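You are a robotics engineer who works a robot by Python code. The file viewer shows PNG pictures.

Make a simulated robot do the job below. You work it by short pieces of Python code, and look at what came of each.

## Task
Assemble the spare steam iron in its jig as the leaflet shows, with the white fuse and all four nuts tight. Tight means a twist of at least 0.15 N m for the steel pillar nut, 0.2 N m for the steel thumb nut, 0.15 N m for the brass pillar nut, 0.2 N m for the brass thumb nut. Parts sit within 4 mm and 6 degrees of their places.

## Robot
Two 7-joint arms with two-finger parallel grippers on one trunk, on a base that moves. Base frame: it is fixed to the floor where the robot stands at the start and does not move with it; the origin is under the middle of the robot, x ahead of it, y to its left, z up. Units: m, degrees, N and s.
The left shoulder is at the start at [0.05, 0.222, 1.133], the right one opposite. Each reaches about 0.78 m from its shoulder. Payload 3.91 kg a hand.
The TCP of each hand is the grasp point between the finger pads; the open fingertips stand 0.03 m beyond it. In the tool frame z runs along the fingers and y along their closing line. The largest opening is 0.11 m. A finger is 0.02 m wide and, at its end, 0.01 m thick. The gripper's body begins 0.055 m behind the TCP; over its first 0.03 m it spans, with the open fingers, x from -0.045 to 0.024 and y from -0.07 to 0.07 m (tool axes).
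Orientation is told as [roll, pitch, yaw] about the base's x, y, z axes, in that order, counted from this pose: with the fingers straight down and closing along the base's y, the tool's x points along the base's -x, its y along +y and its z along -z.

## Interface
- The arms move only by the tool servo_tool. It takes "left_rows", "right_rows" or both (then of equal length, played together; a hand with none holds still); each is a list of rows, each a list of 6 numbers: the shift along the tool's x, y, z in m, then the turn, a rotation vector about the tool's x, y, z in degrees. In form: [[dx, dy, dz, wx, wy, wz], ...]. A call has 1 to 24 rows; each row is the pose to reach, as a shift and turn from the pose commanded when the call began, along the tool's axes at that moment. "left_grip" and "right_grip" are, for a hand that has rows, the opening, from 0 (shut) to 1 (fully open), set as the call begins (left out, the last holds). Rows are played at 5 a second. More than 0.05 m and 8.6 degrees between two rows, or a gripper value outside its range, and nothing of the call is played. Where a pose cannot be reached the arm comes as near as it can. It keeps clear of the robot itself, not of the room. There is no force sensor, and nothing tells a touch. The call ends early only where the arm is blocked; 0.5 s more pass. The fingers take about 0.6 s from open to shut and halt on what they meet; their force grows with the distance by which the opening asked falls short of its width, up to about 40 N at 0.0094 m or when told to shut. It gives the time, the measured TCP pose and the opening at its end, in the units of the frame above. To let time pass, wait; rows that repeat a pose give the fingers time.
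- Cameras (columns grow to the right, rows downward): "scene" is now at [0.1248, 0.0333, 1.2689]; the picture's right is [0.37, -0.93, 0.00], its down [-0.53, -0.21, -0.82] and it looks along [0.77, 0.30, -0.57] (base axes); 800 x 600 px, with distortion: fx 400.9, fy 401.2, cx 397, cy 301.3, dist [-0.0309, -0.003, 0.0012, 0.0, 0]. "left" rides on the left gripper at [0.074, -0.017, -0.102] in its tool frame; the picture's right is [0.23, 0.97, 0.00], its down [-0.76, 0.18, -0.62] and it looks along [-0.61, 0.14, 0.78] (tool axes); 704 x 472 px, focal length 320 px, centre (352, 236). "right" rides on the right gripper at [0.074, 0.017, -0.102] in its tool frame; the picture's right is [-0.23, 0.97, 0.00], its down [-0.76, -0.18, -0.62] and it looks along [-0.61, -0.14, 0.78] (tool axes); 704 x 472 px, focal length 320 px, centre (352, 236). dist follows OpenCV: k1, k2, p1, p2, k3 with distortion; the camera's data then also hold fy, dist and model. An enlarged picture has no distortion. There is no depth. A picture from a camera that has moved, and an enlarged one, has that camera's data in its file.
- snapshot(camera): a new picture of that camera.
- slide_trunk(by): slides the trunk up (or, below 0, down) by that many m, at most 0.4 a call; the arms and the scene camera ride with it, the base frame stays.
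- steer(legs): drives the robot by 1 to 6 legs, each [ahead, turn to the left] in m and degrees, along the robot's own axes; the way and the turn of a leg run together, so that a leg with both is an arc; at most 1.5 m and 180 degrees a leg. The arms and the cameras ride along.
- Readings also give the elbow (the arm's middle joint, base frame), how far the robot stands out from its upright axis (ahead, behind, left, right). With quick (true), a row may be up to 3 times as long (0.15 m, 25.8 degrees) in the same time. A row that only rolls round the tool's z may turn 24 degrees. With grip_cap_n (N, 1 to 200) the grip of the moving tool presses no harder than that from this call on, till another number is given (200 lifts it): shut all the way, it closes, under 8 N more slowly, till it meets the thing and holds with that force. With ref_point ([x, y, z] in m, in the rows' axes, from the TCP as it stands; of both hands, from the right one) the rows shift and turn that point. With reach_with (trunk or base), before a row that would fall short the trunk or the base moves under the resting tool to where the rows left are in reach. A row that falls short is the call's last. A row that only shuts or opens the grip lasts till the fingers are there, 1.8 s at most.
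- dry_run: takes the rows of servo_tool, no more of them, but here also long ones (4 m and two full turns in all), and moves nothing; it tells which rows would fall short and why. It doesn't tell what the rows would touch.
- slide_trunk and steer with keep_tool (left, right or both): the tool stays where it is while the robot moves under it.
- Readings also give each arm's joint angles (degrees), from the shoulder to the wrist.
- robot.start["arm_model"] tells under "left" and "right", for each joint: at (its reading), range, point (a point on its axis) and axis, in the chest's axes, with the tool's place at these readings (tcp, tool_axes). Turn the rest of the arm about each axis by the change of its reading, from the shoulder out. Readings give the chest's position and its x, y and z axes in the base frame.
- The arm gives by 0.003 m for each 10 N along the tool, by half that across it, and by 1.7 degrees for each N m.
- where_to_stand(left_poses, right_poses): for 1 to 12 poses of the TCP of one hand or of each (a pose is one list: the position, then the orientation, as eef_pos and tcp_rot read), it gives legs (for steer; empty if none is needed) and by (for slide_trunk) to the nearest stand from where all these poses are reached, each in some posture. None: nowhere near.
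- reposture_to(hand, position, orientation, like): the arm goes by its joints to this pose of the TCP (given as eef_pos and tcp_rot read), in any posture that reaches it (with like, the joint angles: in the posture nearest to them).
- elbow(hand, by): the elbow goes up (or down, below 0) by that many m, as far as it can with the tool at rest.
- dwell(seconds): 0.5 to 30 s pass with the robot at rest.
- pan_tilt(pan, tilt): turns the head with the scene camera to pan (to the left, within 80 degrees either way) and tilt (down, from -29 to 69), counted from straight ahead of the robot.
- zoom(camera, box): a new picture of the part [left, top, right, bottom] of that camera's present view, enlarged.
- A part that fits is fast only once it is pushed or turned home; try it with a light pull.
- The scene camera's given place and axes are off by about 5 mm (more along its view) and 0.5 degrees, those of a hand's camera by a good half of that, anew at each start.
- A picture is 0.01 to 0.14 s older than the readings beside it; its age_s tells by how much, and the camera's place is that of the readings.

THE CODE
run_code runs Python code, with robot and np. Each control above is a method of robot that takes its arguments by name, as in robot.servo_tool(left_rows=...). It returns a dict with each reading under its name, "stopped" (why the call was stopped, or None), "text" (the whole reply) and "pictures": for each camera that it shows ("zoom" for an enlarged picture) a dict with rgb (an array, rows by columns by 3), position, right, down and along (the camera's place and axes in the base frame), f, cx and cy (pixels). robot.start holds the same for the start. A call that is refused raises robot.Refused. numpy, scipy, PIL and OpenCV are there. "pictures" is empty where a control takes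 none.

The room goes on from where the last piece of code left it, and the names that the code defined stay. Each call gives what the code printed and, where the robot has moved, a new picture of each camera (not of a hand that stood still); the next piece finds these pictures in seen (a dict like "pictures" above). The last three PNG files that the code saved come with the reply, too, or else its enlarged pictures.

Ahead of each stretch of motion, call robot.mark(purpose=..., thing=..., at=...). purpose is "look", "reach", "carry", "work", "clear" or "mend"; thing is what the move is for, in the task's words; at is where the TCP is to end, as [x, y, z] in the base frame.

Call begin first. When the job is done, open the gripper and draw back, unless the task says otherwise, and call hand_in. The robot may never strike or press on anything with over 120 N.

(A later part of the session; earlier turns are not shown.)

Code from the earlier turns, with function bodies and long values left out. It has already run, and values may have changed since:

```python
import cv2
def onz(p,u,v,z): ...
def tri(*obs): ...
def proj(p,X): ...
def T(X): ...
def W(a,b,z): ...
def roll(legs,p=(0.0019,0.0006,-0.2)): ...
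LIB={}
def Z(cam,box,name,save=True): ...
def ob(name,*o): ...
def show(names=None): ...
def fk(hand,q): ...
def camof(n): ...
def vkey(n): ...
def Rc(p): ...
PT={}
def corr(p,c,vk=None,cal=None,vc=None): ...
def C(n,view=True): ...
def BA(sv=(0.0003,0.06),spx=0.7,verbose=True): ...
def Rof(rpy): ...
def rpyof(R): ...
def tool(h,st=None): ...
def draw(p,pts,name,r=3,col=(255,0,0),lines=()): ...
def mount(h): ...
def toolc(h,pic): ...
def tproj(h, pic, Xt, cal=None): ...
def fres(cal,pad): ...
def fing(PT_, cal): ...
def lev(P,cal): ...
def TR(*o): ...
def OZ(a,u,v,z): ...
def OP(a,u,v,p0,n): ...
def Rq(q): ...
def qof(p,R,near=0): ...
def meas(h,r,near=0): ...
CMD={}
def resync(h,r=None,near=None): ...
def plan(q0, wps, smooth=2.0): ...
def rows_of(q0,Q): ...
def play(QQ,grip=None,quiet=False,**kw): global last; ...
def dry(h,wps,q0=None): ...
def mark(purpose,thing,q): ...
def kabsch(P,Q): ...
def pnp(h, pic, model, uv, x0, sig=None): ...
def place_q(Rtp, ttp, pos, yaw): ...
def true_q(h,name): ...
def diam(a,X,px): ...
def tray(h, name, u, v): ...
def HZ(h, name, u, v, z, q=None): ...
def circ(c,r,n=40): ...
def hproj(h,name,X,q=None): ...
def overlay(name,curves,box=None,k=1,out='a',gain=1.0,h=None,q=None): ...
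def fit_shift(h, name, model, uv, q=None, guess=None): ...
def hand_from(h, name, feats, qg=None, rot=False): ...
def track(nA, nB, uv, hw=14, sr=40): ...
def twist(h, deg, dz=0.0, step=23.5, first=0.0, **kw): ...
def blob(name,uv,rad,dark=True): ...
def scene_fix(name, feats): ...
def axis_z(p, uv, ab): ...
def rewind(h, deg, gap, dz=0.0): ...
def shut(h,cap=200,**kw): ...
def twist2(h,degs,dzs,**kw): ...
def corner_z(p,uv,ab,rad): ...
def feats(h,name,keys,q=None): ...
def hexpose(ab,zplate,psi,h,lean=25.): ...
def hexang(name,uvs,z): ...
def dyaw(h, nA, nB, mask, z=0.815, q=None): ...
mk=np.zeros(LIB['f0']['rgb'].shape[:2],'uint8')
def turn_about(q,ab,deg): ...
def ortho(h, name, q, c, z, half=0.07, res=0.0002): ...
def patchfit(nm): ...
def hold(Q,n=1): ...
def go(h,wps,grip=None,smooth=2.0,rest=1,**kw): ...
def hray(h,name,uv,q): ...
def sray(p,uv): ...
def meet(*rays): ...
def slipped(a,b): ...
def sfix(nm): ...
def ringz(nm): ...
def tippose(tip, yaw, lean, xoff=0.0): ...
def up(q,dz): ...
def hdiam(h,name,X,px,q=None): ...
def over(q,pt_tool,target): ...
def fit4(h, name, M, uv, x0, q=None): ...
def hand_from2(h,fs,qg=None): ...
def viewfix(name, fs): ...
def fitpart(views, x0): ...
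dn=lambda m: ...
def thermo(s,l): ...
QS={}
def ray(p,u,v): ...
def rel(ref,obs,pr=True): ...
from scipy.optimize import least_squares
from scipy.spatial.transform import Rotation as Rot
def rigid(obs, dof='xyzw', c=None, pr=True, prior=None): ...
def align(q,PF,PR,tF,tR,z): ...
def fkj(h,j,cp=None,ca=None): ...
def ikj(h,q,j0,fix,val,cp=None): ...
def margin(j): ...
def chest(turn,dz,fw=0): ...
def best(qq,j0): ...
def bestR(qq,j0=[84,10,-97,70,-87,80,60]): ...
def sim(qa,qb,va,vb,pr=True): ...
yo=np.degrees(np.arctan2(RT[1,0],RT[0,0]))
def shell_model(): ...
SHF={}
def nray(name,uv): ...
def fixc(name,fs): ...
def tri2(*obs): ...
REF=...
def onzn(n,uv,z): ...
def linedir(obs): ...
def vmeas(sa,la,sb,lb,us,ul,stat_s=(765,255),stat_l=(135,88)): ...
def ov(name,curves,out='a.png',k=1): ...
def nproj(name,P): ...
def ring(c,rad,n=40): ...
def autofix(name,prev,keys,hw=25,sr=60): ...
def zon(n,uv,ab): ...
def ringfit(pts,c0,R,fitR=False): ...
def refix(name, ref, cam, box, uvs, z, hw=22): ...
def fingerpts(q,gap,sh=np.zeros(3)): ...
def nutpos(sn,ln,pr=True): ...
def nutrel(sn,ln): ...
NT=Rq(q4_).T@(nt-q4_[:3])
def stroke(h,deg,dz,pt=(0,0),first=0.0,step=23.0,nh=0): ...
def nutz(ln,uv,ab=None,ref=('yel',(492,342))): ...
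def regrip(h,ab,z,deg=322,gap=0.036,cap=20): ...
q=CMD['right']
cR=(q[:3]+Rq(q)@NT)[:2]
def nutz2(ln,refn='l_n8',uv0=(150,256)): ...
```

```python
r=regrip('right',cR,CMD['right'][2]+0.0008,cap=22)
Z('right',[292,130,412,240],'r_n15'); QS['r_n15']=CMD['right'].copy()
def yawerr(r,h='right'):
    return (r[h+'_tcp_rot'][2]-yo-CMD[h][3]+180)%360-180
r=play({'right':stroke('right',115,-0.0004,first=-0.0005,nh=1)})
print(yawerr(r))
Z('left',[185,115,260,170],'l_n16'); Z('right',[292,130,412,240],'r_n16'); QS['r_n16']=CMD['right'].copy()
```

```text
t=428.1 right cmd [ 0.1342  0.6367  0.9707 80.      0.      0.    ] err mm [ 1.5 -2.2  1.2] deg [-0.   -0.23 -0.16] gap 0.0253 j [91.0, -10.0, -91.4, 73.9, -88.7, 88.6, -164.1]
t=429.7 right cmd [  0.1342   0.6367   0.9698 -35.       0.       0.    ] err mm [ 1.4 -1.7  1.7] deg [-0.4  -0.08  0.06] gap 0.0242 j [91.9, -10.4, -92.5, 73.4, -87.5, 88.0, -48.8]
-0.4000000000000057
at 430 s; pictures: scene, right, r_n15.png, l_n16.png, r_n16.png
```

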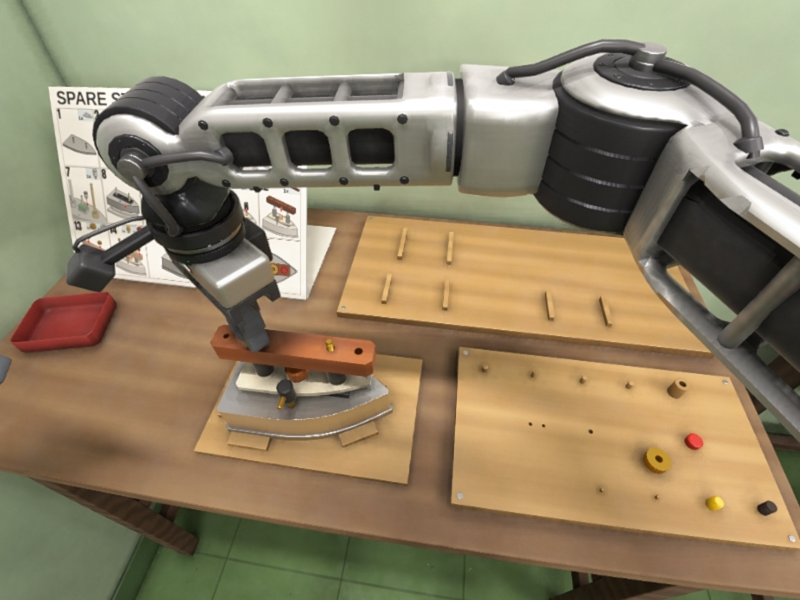

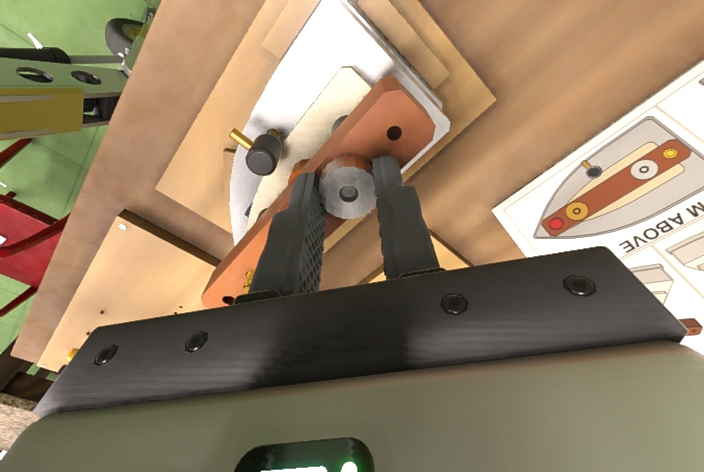

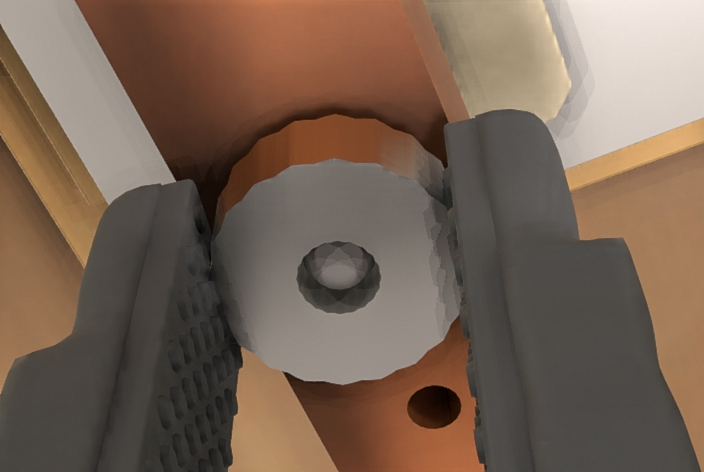

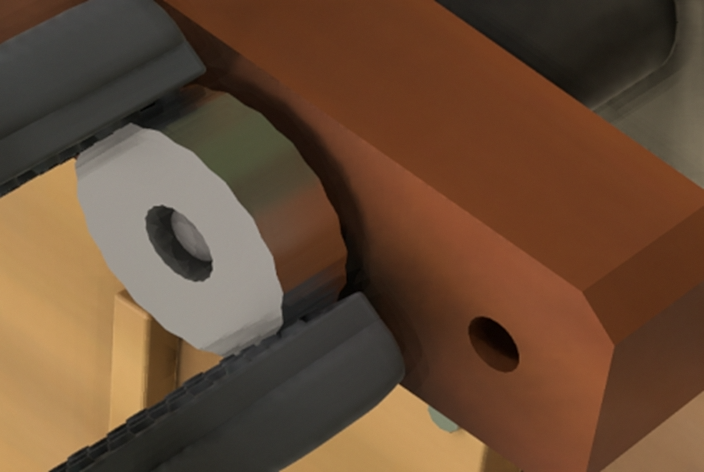

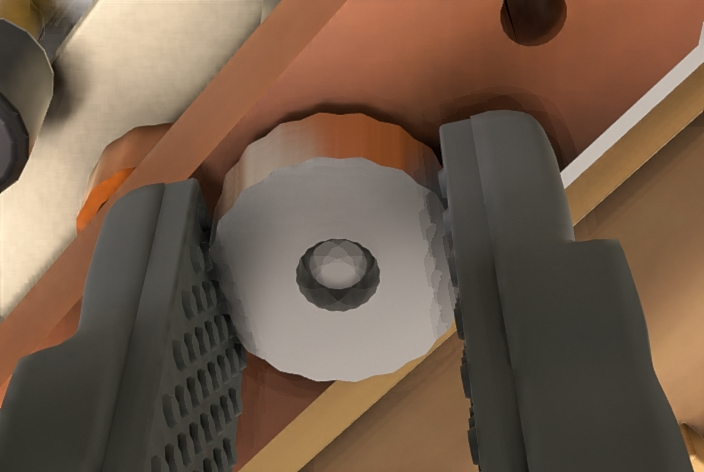

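```python
nutz2('l_n16','l_n14',(177,245)); nutz('l_n14',(177,245))
r=play({'right':stroke('right',69,-0.0002,nh=1)})
Z('right',[100,0,600,240],'r_n17w',save=False); QS['r_n17w']=CMD['right'].copy()
Z('left',[185,115,260,170],'l_n17'); Z('right',[292,130,412,240],'r_n17'); QS['r_n17']=CMD['right'].copy()
```

```text
0.98 l_n16 shift [-0.   1.3 -0.8] res [0.03]
nut top over pillar mm 2.59 [0.1 0.2]
l_n14 shift [-0.   1.3 -0.8] res [0.03]
nut top over pillar mm 2.92 [0.1 0.2]
t=430.6 right cmd [   0.1342    0.6367    0.9696 -104.        0.        0.    ] err mm [ 2.3 -1.8  1.9] deg [-0.2  -0.07  0.12] gap 0.0242 j [92.5, -10.6, -93.3, 73.1, -86.4, 87.3, 19.6]
at 431 s; pictures: scene, right, l_n17.png, r_n17.png
```

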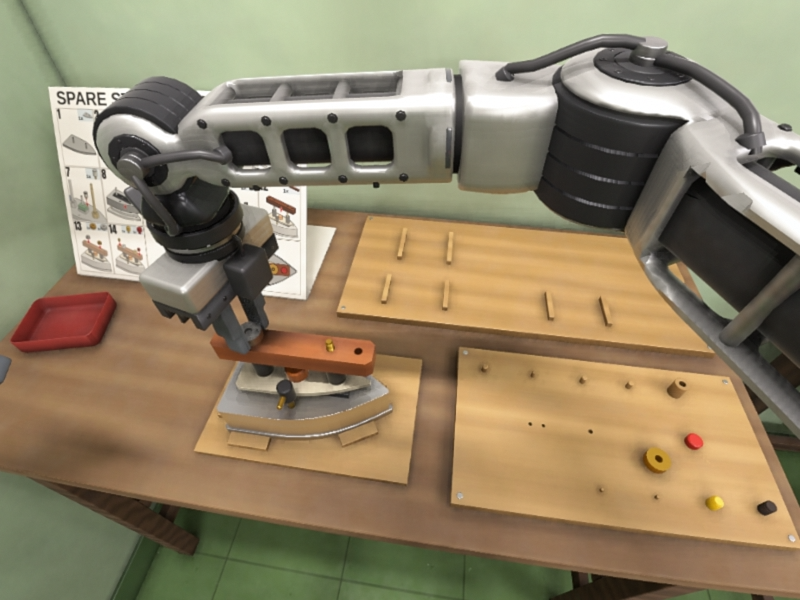

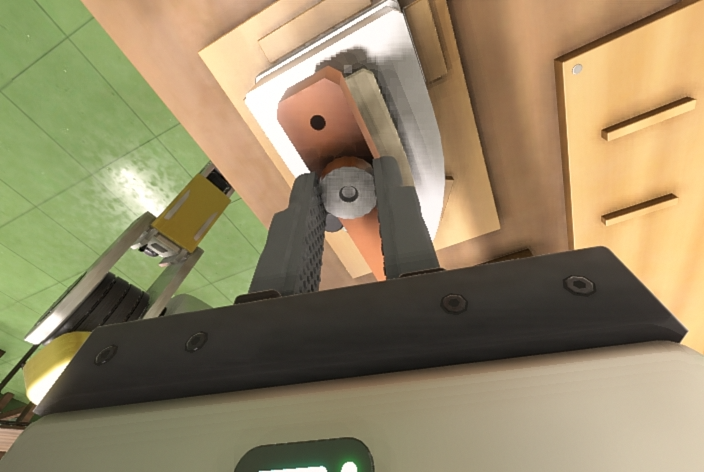

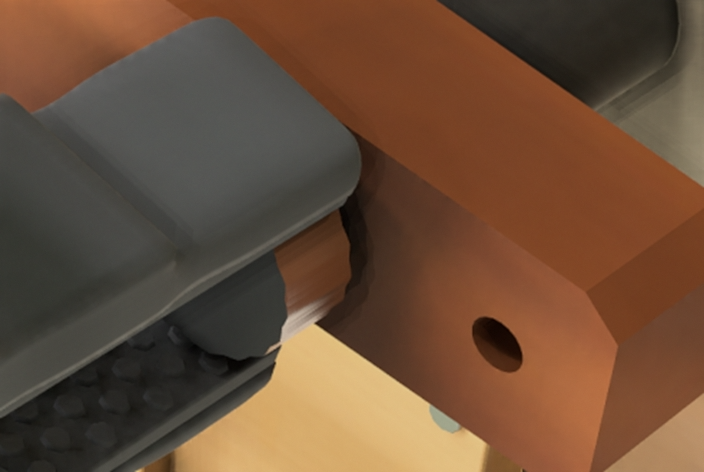

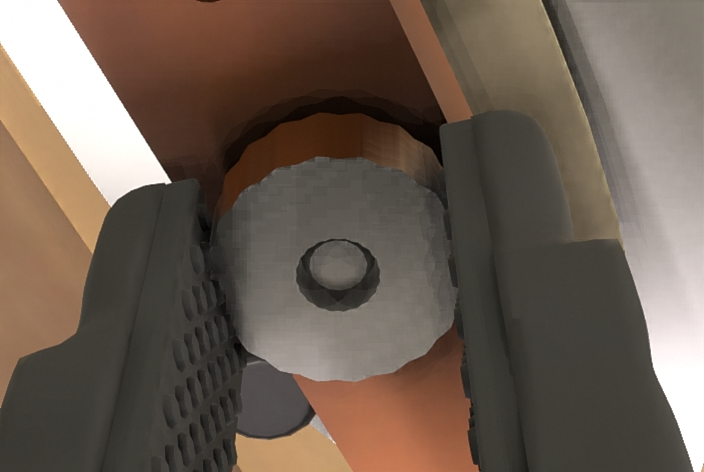

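```python
r=play({'right':stroke('right',69,-0.0002,nh=1)})
Z('right',[100,0,600,240],'r_n18w',save=False); QS['r_n18w']=CMD['right'].copy()
Z('left',[185,115,260,170],'l_n18'); Z('right',[292,130,412,240],'r_n18'); QS['r_n18']=CMD['right'].copy()
```

```text
t=431.7 right cmd [   0.1342    0.6367    0.9694 -173.        0.        0.    ] err mm [ 2.5 -2.1  1.9] deg [-0.1   0.1   0.01] gap 0.0242 j [92.4, -10.3, -93.2, 73.4, -86.6, 87.2, 88.6]
at 432 s; pictures: scene, right, l_n18.png, r_n18.png
```

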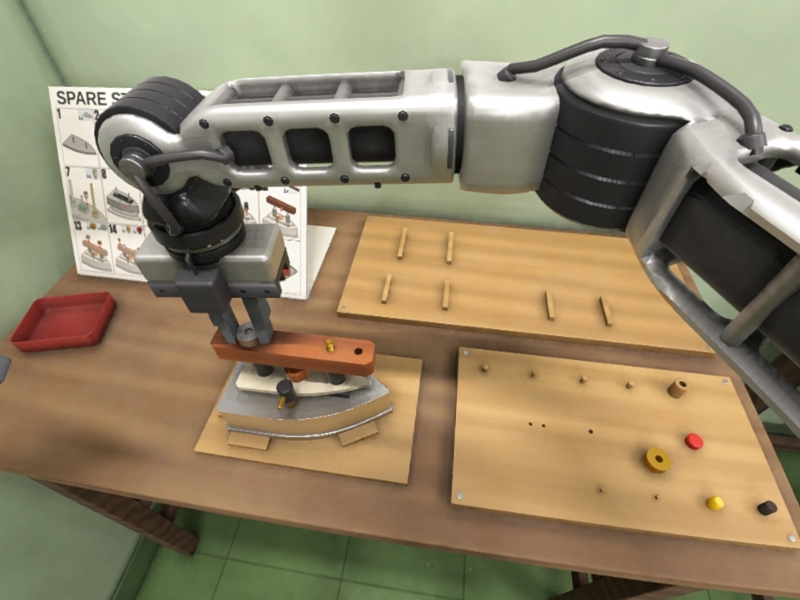

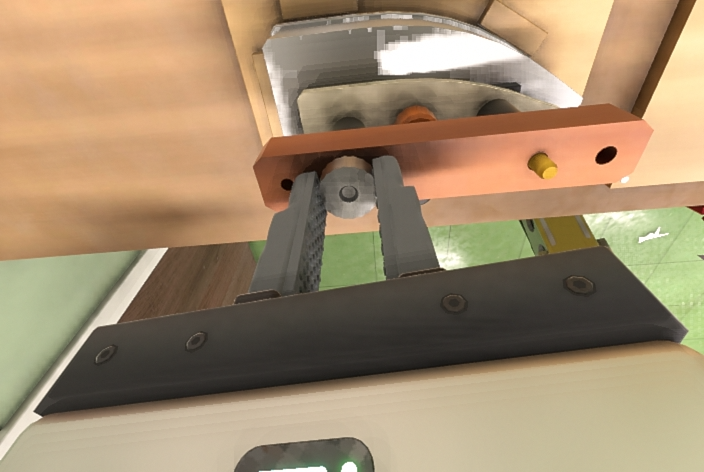

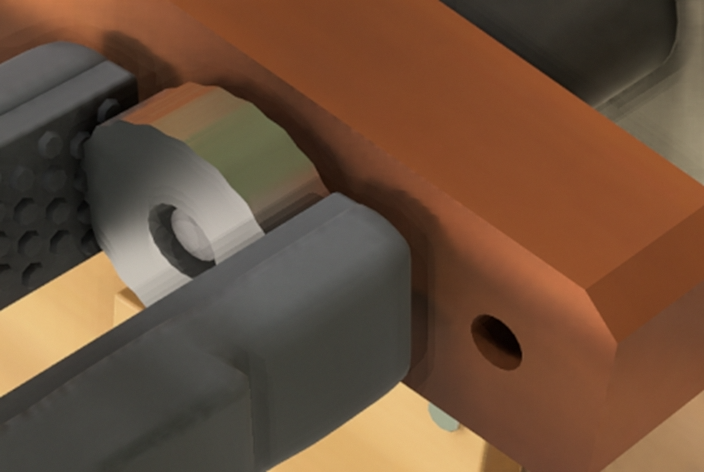

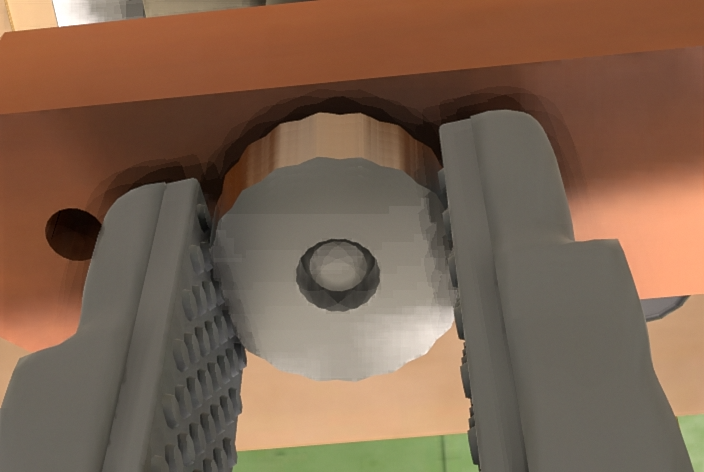

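```python
r=play({'right':stroke('right',72,-0.0002,step=18,nh=1)})
Z('right',[100,0,600,240],'r_n19w',save=False); QS['r_n19w']=CMD['right'].copy()
Z('left',[185,115,260,170],'l_n19'); Z('right',[292,130,412,240],'r_n19'); QS['r_n19']=CMD['right'].copy()
nutz2('l_n19','l_n14',(177,245))
```

```text
t=432.8 right cmd [   0.1342    0.6367    0.9692 -245.        0.        0.    ] err mm [ 2.2 -2.   2. ] deg [ 0.1  -0.18 -0.08] gap 0.0242 j [93.6, -10.3, -94.5, 73.7, -85.3, 85.9, 160.6]
0.88 l_n19 shift [ 0.2  1.1 -0.5] res [0.02]
nut top over pillar mm 2.7 [0.1 0.2]
at 433 s; pictures: scene, right, l_n19.png, r_n19.png
```

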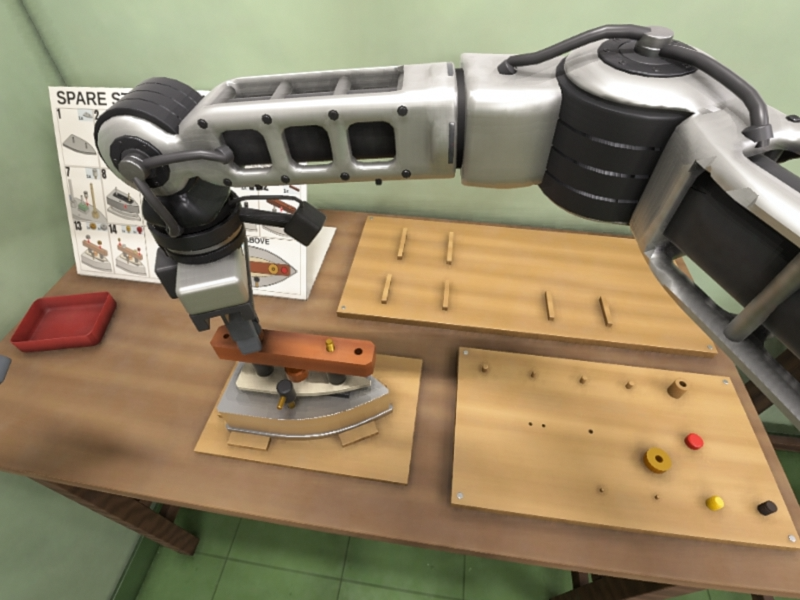

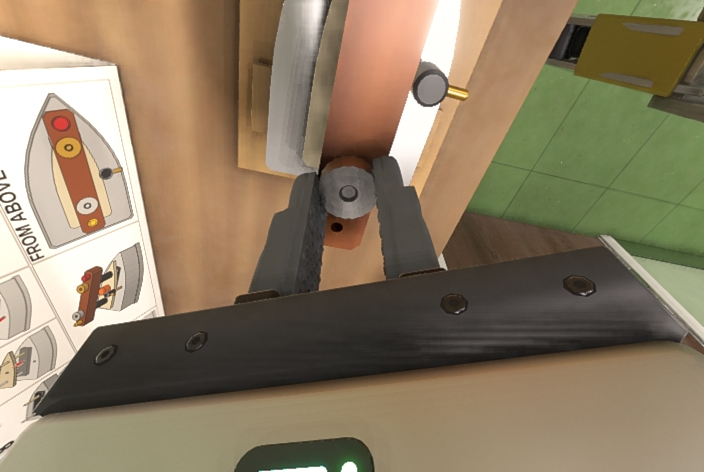

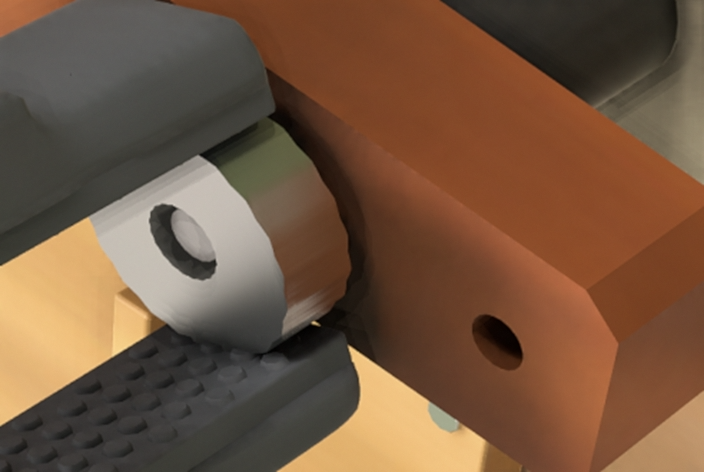

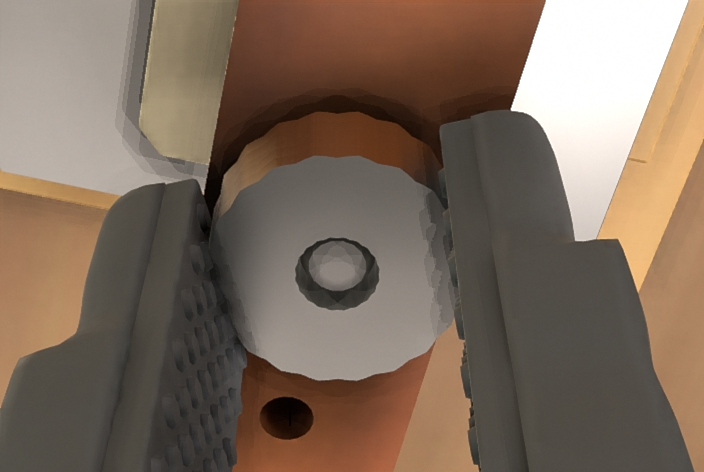

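```python
r=play({'right':np.array([CMD['right']]*2)},grip={'right':0.036},grip_cap_n=200)
Z('right',[100,0,600,240],'r_n20w'); QS['r_n20w']=CMD['right'].copy()
def spring(nA,nB,mask=None):
    a=cv2.cvtColor(np.array(LIB[nA]['rgb']),cv2.COLOR_RGB2GRAY); b=cv2.cvtColor(np.array(LIB[nB]['rgb']),cv2.COLOR_RGB2GRAY)
    m=np.full(a.shape,255,np.uint8); m[250:,170:530]=0
    if mask is not None: m=mask
    p0=cv2.goodFeaturesToTrack(a,200,0.01,8,mask=m); p1,st,er=cv2.calcOpticalFlowPyrLK(a,b,p0,None,winSize=(21,21),maxLevel=2)
    p0=p0[st[:,0]==1,0];p1=p1[st[:,0]==1,0]; q=QS[nA]
    rA=[hray('right',nA,u,q) for u in p0]; rB=[hray('right',nB,u,q) for u in p1]
    o=rA[0][0]; dA=np.array([d for _,d in rA]); dB=np.array([d for _,d in rB])
    X=o+dA*((0.81-o[2])/dA[:,2])[:,None]
    off=(X[:,0]<0.0); X[off]=o+dA[off]*((0.0-o[2])/dA[off,2])[:,None]
    def res(x):
        Rm=Rot.from_rotvec(np.radians([x[4],x[5],x[0]])).as_matrix(); o2=Rm@(o-q[:3])+q[:3]+x[1:4]*1e-3
        v=X-o2; v/=np.linalg.norm(v,axis=1)[:,None]
        return np.r_[((dB@Rm.T)/np.linalg.norm(dB,axis=1)[:,None]-v).ravel()*450,x[1:4]*0.2,x[4:]*1.0]
    s=least_squares(res,np.zeros(6),loss='soft_l1',f_scale=0.15)
    print('n',len(p0),'dyaw',round(s.x[0],2),'shift',np.round(s.x[1:4],2),'tilt',np.round(s.x[4:],2),'-> Nm',round(-s.x[0]/1.7,2)); return s.x
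spring('r_n19w','r_n20w')
print(dyaw('right','r_n19w','r_n20w',mk))
```

```text
t=433.6 right cmd [   0.1342    0.6367    0.9692 -245.        0.        0.    ] err mm [ 0.2 -0.9  0.5] deg [-0.1  -0.31 -0.04] gap 0.0365 j [93.5, -10.4, -94.6, 73.8, -85.4, 85.8, 160.8]
n 171 dyaw -1.13 shift [-0.4  -0.15 -0.71] tilt [-0.03  0.03] -> Nm 0.67
(np.float64(-1.1208123934813967), 27, 87)
at 434 s; pictures: scene, right, r_n20w.png
```

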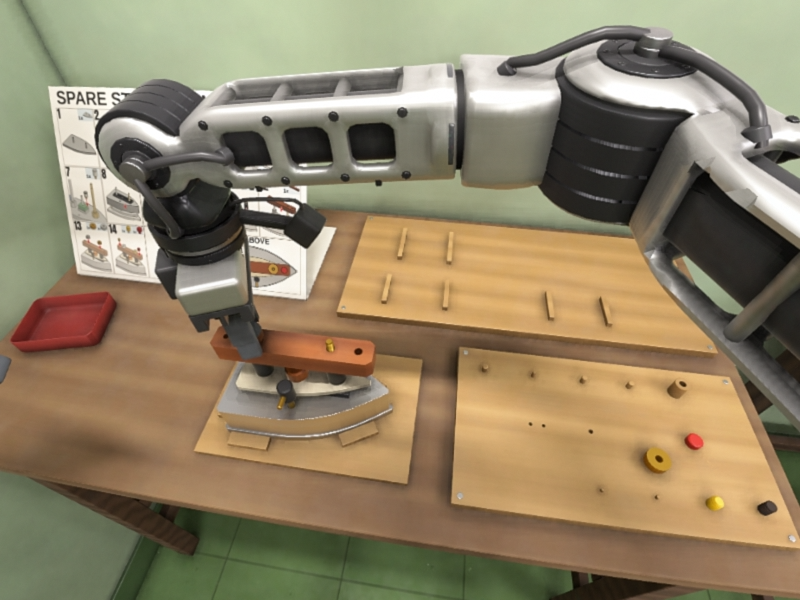

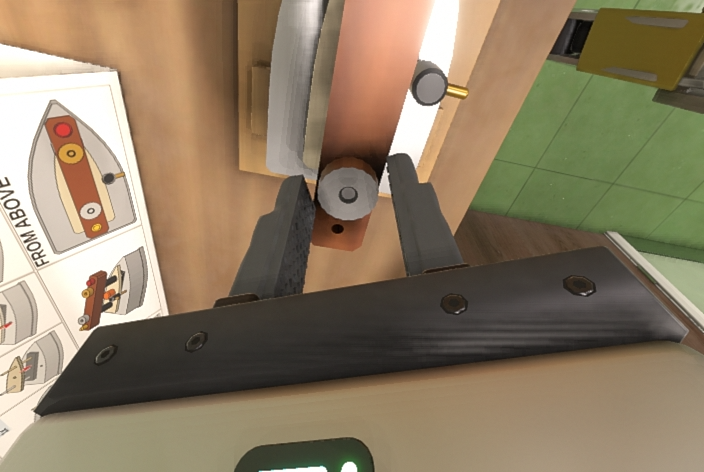

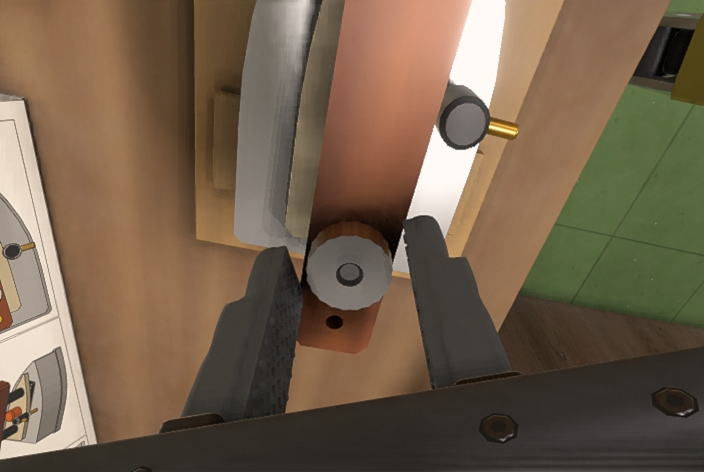

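```python
def spring2(nA,nB):
    a=cv2.cvtColor(np.array(LIB[nA]['rgb']),cv2.COLOR_RGB2GRAY); b=cv2.cvtColor(np.array(LIB[nB]['rgb']),cv2.COLOR_RGB2GRAY)
    return a,b
import types
src_pyr=cv2.calcOpticalFlowPyrLK
m=np.full((472,704),255,np.uint8); m[200:,150:540]=0; m[350:,:]=0
spring('r_n14w','r_n20w',m); spring('r_n14w','r_n19w',m); spring('r_n19w','r_n20w',m)
```

```text
n 136 dyaw -2.82 shift [-0.7  -0.46 -1.11] tilt [ 0.15 -0.02] -> Nm 1.66
n 151 dyaw -1.68 shift [-0.48 -0.25 -0.56] tilt [ 0.18 -0.08] -> Nm 0.99
n 143 dyaw -1.15 shift [-0.39 -0.14 -0.62] tilt [0.   0.03] -> Nm 0.68
at 434 s; pictures: none, as the robot has not moved
```

```python
q0=CMD['right'].copy()
qs=np.array([0.1090,0.1728,0.8278+0.03+0.007,20,0,0])
qs0=qs.copy(); qs0[3]=q0[3]
w=[(up(q0,0.025),0.015),(np.array([0.136,0.59,1.003,q0[3],0,0]),0.03),(np.array([0.145,0.45,0.99,q0[3],0,0]),0.04),(up(qs0,0.05)+np.array([0.01,0.025,0,0,0,0]),0.04),(qs0,0.015)]
Q=plan(q0,w); n=len(Q); s=np.clip((np.arange(1,n+1)-1.5)/(n-3.0),0,1); s=s-np.sin(2*np.pi*s)/(2*np.pi)*0.35
Q[:,3]=q0[3]+(qs[3]-q0[3])*s; print(n,np.round(np.diff(Q[:,3]).max(),1)); print(np.round(Q[:,:4],3))
rows=rows_of(q0,Q)
print(robot.dry_run(right_rows=[list(map(float,x)) for x in rows])['text'][:300])
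```

```text
20 20.9
[[   0.134    0.637    0.973 -245.   ]
 [   0.134    0.636    0.983 -239.918]
 [   0.135    0.626    0.994 -229.389]
 [   0.136    0.601    1.    -217.809]
 [   0.137    0.568    1.    -204.639]
 [   0.14     0.53     0.997 -189.552]
 [   0.142    0.492    0.994 -172.479]
 [   0.143    0.455    0.989 -153.621]
 [   0.142    0.417    0.98  -133.421]
 [   0.138    0.381    0.969 -112.5  ]
 [   0.134    0.344    0.958  -91.579]
 [   0.13     0.308    0.948  -71.379]
 [   0.127    0.271    0.937  -52.521]
 [   0.123    0.235    0.926  -35.448]
 [   0.119    0.206    0.914  -20.361]
 [   0.116    0.192    0.902   -7.191]
 [   0.114    0.185    0.89     4.389]
 [   0.111    0.179    0.877   14.918]
 [   0.11     0.174    0.868   20.   ]
 [   0.109    0.173    0.865   20.   ]]
right hand would fall short: row 13, 14, 15, 16, 17, 18, 19, 20 (row 13: joint 6, 7 at its end (1 is at the shoulder); short by 0.014 m and 138.0 degrees; another posture of the arm reaches the last pose; with reach_with the robot looks for a place from which the rows are in reach)
at 434 s; pictures: scene
```

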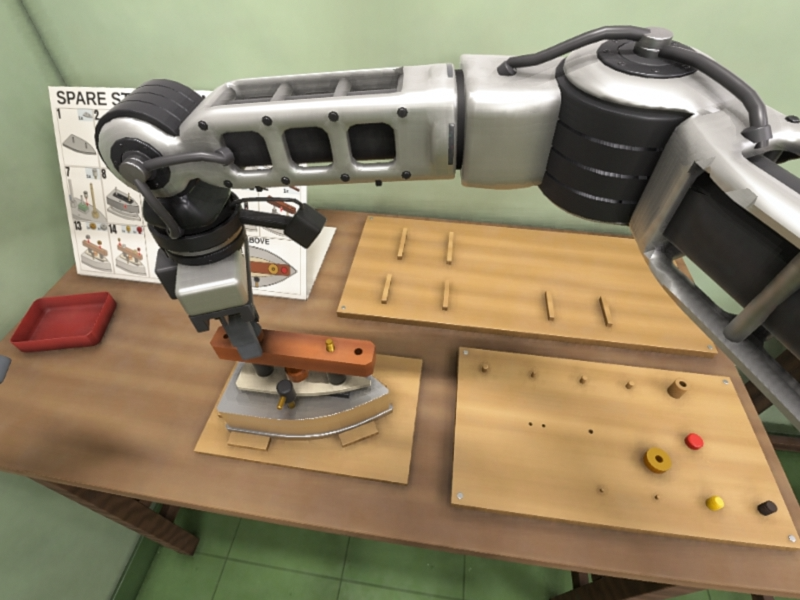

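```python
_rows_of=rows_of
def rows_of(q0,Q):
    rows=np.array(_rows_of(q0,Q),float); prev=np.zeros(3)
    for x in rows:
        v=x[3:]; n_=np.linalg.norm(v)
        if n_>90:
            alt=v/n_*(n_-360)
            if np.linalg.norm(alt-prev)<np.linalg.norm(v-prev): x[3:]=alt
        prev=x[3:].copy()
    return [list(map(float,x)) for x in rows]
txt=robot.dry_run(right_rows=rows_of(q0,Q))['text'][:300]; print(txt)
if 'every row is in reach' in txt:
    mark('reach','brass thumb nut',qs)
    r=play({'right':hold(Q)},grip={'right':0.043},quick=True)
    Z('right',[202,40,502,290],'r_m1'); QS['r_m1']=CMD['right'].copy()
    Z('scene',[205,310,385,445],'s_m1')
    Z('left',[80,25,300,190],'l_m1')
```

```text
every row is in reach
t=437.9 right cmd [ 0.109   0.1728  0.8648 20.      0.      0.    ] err mm [-0.2 -2.  -1.4] deg [-0.2  -0.06 -0.13] gap 0.0433 j [75.8, 86.2, -102.9, 135.1, -110.4, 71.9, -135.6]
at 438 s; pictures: scene, right, r_m1.png, s_m1.png, l_m1.png
```

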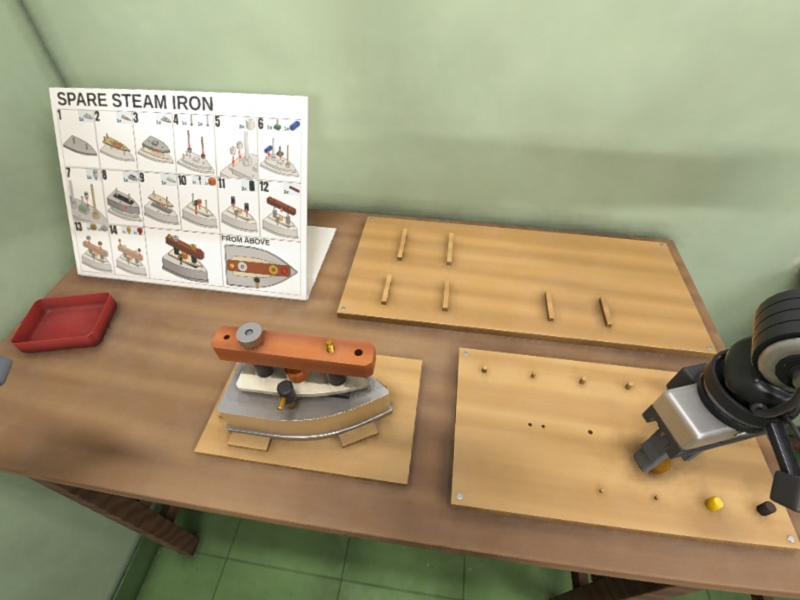

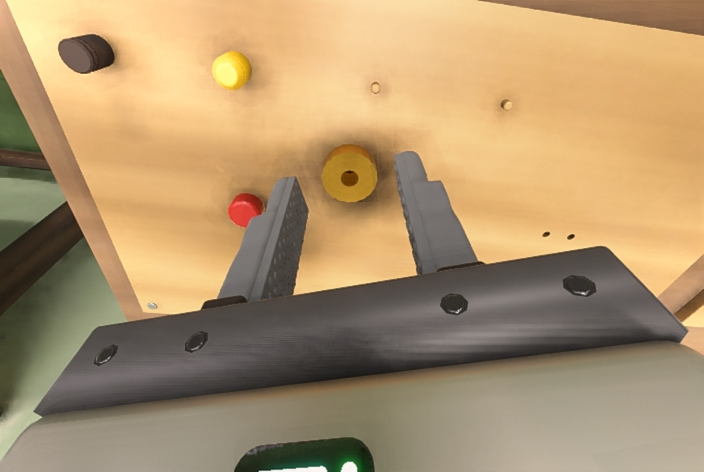

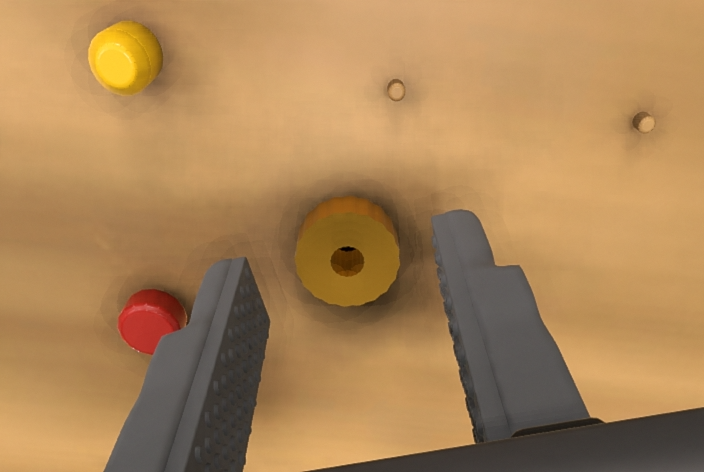

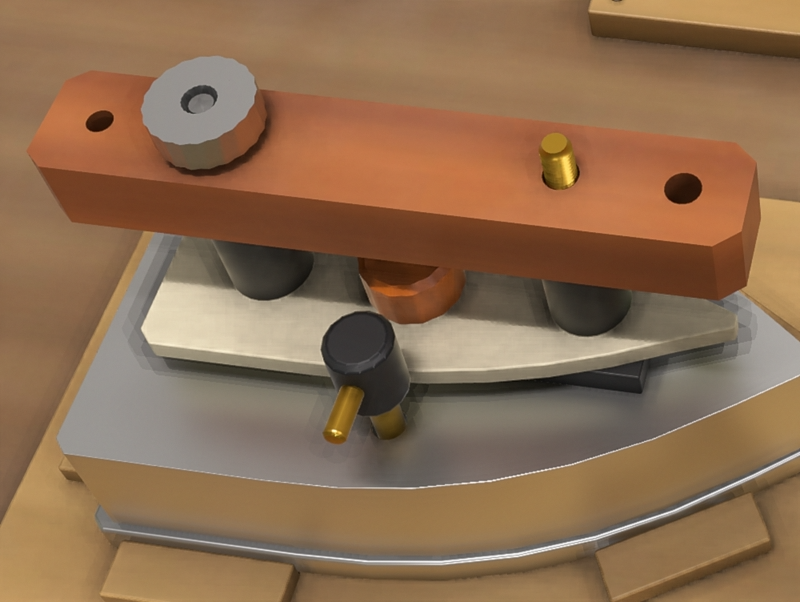

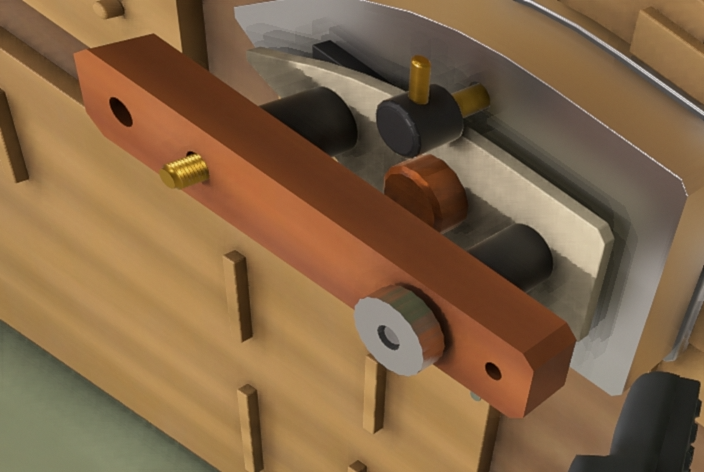

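```python
nB_=OZ('s_n0',588,190,0.8278)
x_,tf=rigid([('r_m1',nB_,(347,261)),('r_m1',OZ('s_n0',581,486,0.82),(396,90)),('r_m1',OZ('s_n0',143,423,0.82),(646,124)),('r_m1',T(PT['yellow']),(115,65))],dof='xyzw',c=nB_)
c=HZ('right','r_m1',347,261,0.8278+x_[2]*1e-3); print(np.round(c,4),hdiam('right','r_m1',c,105))
```

```text
{'x': 0.72, 'y': -0.39, 'z': -1.73, 'w': 0.45} res [1.33 0.71 0.53 0.56]
[0.1104 0.1733 0.8261] 0.027161718887588195
at 438 s; pictures: none, as the robot has not moved
```

```python
qg=np.array([0.1102,0.1733,0.8452,20,0,0])
mark('reach','brass thumb nut',qg)
r=go('right',[(qg,0.008)],grip=0.039,rest=1)
r=shut('right',20)
Z('right',[292,130,412,240],'r_m2'); QS['r_m2']=CMD['right'].copy()
assert 0.023<r['right_finger_gap']<0.028
qh=np.array([REF['F'][0]-0.0018,REF['F'][1]+0.001,REF['F'][2]+0.019+0.019,86,0,0])
wps=[(up(qg,0.015),0.009),(up(qg,0.06)+np.array([0.008,0.02,0,6,0,0]),0.03),(np.array([0.132,0.38,0.99,58,0,0]),0.045),(np.array([qh[0],qh[1]-0.03,qh[2]+0.016,82,0,0]),0.04),(up(qh,0.006),0.02),(qh,0.006)]
Q=plan(qg,wps); print(len(Q),np.round(Q[-8:,:4],3))
txt=robot.dry_run(right_rows=rows_of(qg,Q))['text'][:300]; print(txt)
if 'every row is in reach' in txt:
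    mark('carry','brass thumb nut',qh)
    r=play({'right':hold(Q)})
    Z('scene',[300,312,375,368],'s_m3'); Z('left',[95,50,170,105],'l_m3')
```

```text
t=439.2 right cmd [ 0.1102  0.1733  0.8452 20.      0.      0.    ] err mm [-0.8 -2.   0.9] deg [-0.3   0.26 -0.12] gap 0.0393 j [73.5, 84.3, -104.3, 133.2, -113.1, 69.3, -134.5]
t=440.2 right cmd [ 0.1102  0.1733  0.8452 20.      0.      0.    ] err mm [-0.4 -1.8  0.9] deg [-0.2   0.03 -0.09] gap 0.0242 j [73.5, 84.2, -104.2, 133.0, -113.0, 69.4, -134.6]
16 [[ 0.132  0.384  0.987 58.624]
 [ 0.133  0.424  0.994 65.492]
 [ 0.134  0.464  0.997 72.324]
 [ 0.134  0.501  0.999 78.745]
 [ 0.135  0.53   0.997 83.253]
 [ 0.135  0.545  0.991 85.339]
 [ 0.135  0.55   0.987 86.   ]
 [ 0.135  0.55   0.985 86.   ]]
every row is in reach
t=443.8 right cmd [ 0.1346  0.5499  0.9854 86.      0.      0.    ] err mm [ 1.1 -0.2 -0.1] deg [-0.2   0.29 -0.12] gap 0.0242 j [93.6, 6.7, -91.9, 95.8, -86.5, 88.0, -164.8]
at 444 s; pictures: scene, right, r_m2.png, s_m3.png, l_m3.png
```

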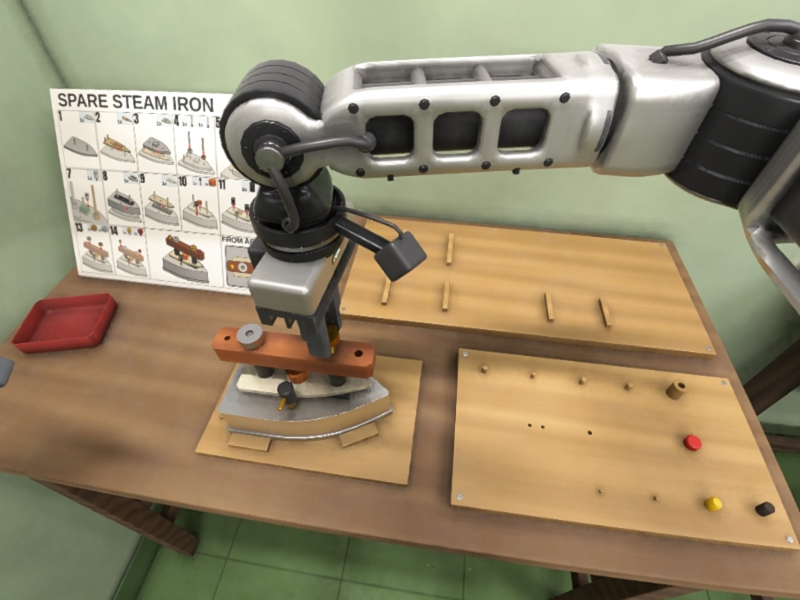

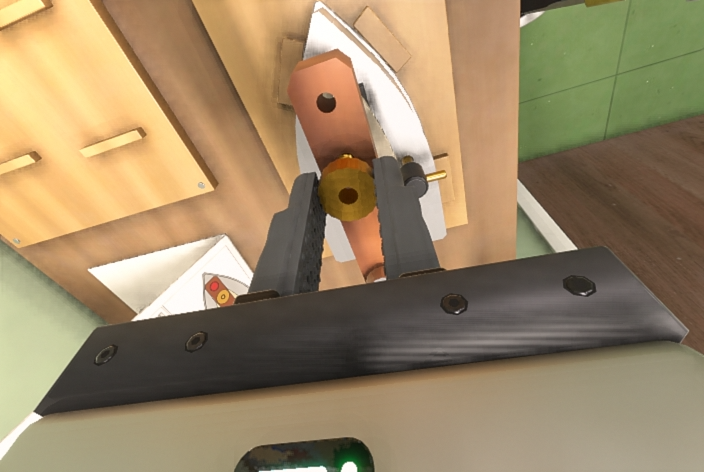

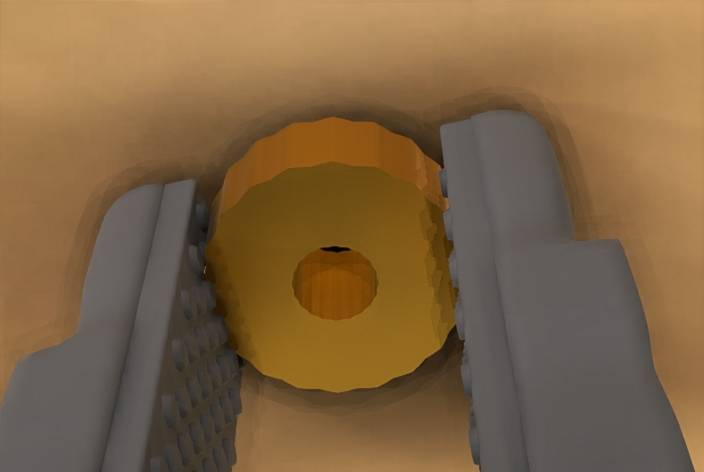

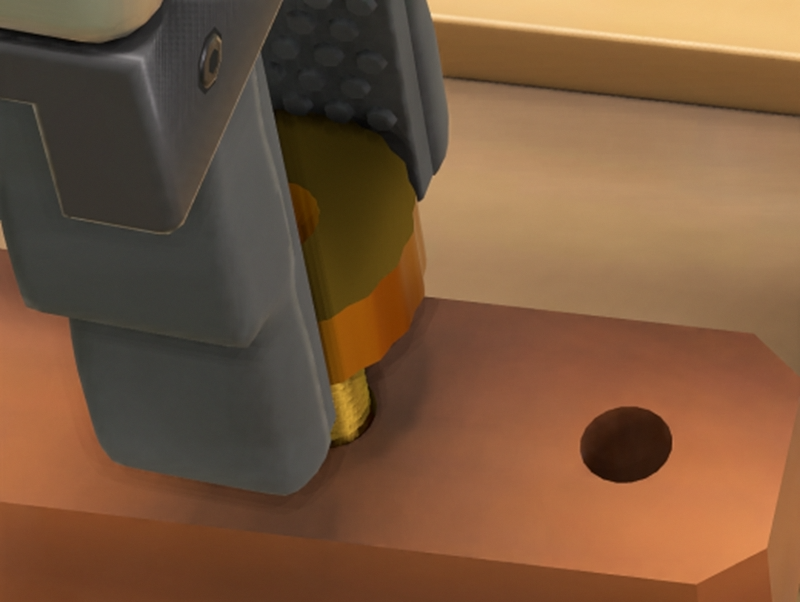

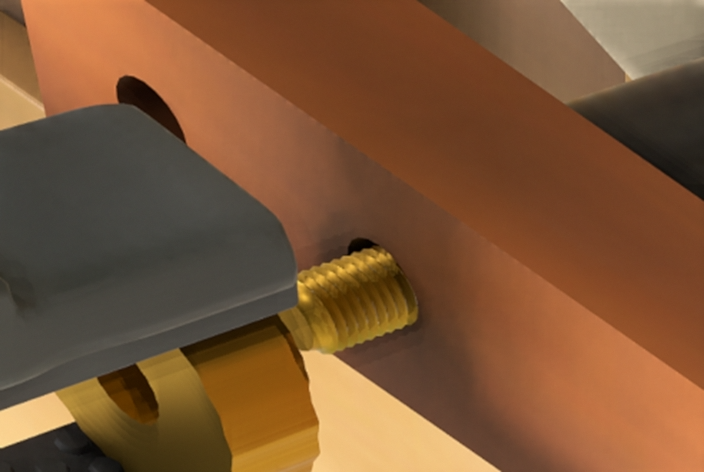

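```python
fixc('s_m1',[('F',(554,143))]); fixc('l_m1',[('F',(168,177))])
for k,us,ul in [('red',(683,188),(121,112)),('yel',(99,121),(493,371)),('nR',(199,99),(389,337))]:
    X=tri2(('s_m1',us),('l_m1',ul)); REF[k]=X[0]; print(k,np.round(X[0],4),X[1])
refix('s_m3','s_m1','scene',[205,310,385,445],[(683,188),(99,121),(199,99),(337,433),(750,150)],0.93)
refix('l_m3','l_m1','left',[80,25,300,190],[(493,371),(389,337),(420,65),(572,335)],0.93)
Z('left',[95,60,170,125],'l_m4'); SHF['l_m4']=SHF['l_m3']
Z('right',[292,80,412,230],'r_m4'); QS['r_m4']=CMD['right'].copy()
print(nproj('s_m3',REF['red']),nproj('l_m3',REF['F']))
```

```text
s_m1 shift [ 0.6 -0.1  0.4] res [0.02]
l_m1 shift [ 0.5  0.7 -0.3] res [0.02]
red [0.1361 0.5187 0.9359] 0.0003
yel [0.1358 0.6657 0.9359] 0.0005
nR [0.136  0.6359 0.9495] 0.0003
s_tmp shift [ 0.5 -0.1  0.6] res [0.04, 0.02, 0.06, 0.08]
l_tmp shift [ 0.4  0.7 -0.3] res [0.02, 0.03, 0.05, 0.03]
[624.9549 440.4743] [293.6873 316.1476]
at 444 s; pictures: l_m4.png, r_m4.png
```

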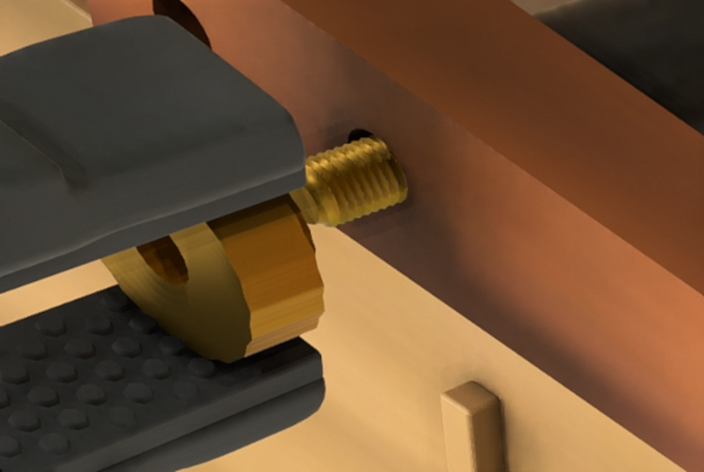

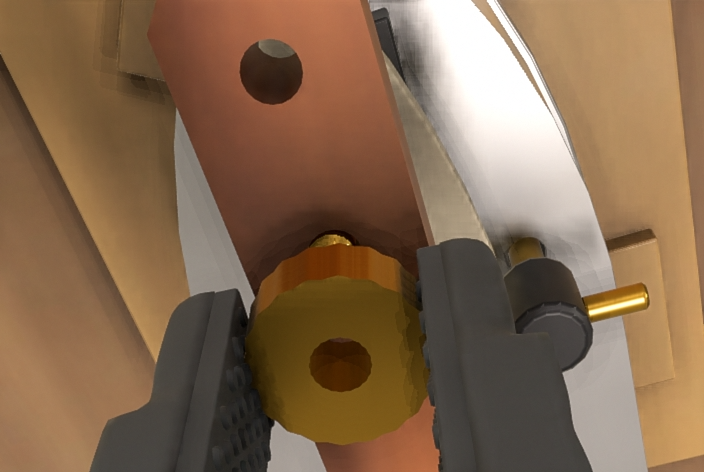

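```python
pts={'s_m3':[(276,113),(330,117),(375,133),(402,160),(415,198),(411,235),(395,265),(367,295),(322,322)],'l_m4':[(205,222),(228,258),(243,295),(250,330),(245,355),(228,363),(200,355),(160,327),(130,298),(104,262)]}
NF=ringfit(pts,REF['F']+[0,0,0.019],0.0135); print(np.round((NF-REF['F'])*1e3,2))
fixc('r_m4',[('red',(271,71))])
print(np.round((onzn('r_m4',(341,364),NF[2])-REF['F'])*1e3,2))
SHF.pop('r_m4'); q=CMD['right']; nt=onzn('r_m4',(341,364),NF[2]); print('in hand',np.round(Rq(q).T@(nt-q[:3])*1e3,2))
```

```text
rms 0.38 R  [-1.76  1.08 20.95]
r_m4 shift [0.8 1.2 0.4] res [0.03]
[-1.51  0.77 20.95]
in hand [ 1.69  0.49 17.05]
at 444 s; pictures: none, as the robot has not moved
```

```python
q0=CMD['right'].copy(); q0[0]+=0.0015; q0[1]-=0.0008
qd=up(q0,-0.0055)
mark('carry','brass thumb nut',up(q0,-0.014))
r=go('right',[(up(q0,-0.002),0.003),(qd,0.003)],rest=2,smooth=0.5)
uS2=nproj('s_m3',NF); uL2=nproj('l_m4',NF)
def nutrelF(tag):
    sn,ln='s_'+tag,'l_'+tag
    Z('scene',[300,312,375,368],sn,save=False); Z('left',[95,60,170,125],ln,save=False)
    ds=track('s_m3',sn,(626,444),hw=55,sr=15)[0]-(626,444); dl=track('l_m4',ln,(470,400),hw=35,sr=20)[0]-(470,400)
    us,c1=track('s_m3',sn,(370,270),hw=55,sr=130); ul,c2=track('l_m4',ln,(225,305),hw=50,sr=120)
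    X=tri2(('s_m3',uS2+us-(370,270)-ds),('l_m4',uL2+ul-(225,305)-dl)); print('nut top rel',np.round((X[0]-REF['F'])*1e3,2),X[1],round(c1,2),round(c2,2)); return X[0]-REF['F']
e_=nutrelF('m5')
```

```text
t=444.9 right cmd [ 0.1361  0.5491  0.9799 86.      0.      0.    ] err mm [ 1.9 -1.2  0.1] deg [-0.2   0.29 -0.12] gap 0.0242 j [93.0, 7.0, -92.4, 95.7, -87.0, 87.5, -165.1]
nut top rel [ 0.3  -0.4  15.25] 0.0003 0.94 0.99
at 445 s; pictures: scene, right, 876_zoom.png, 877_zoom.png
```

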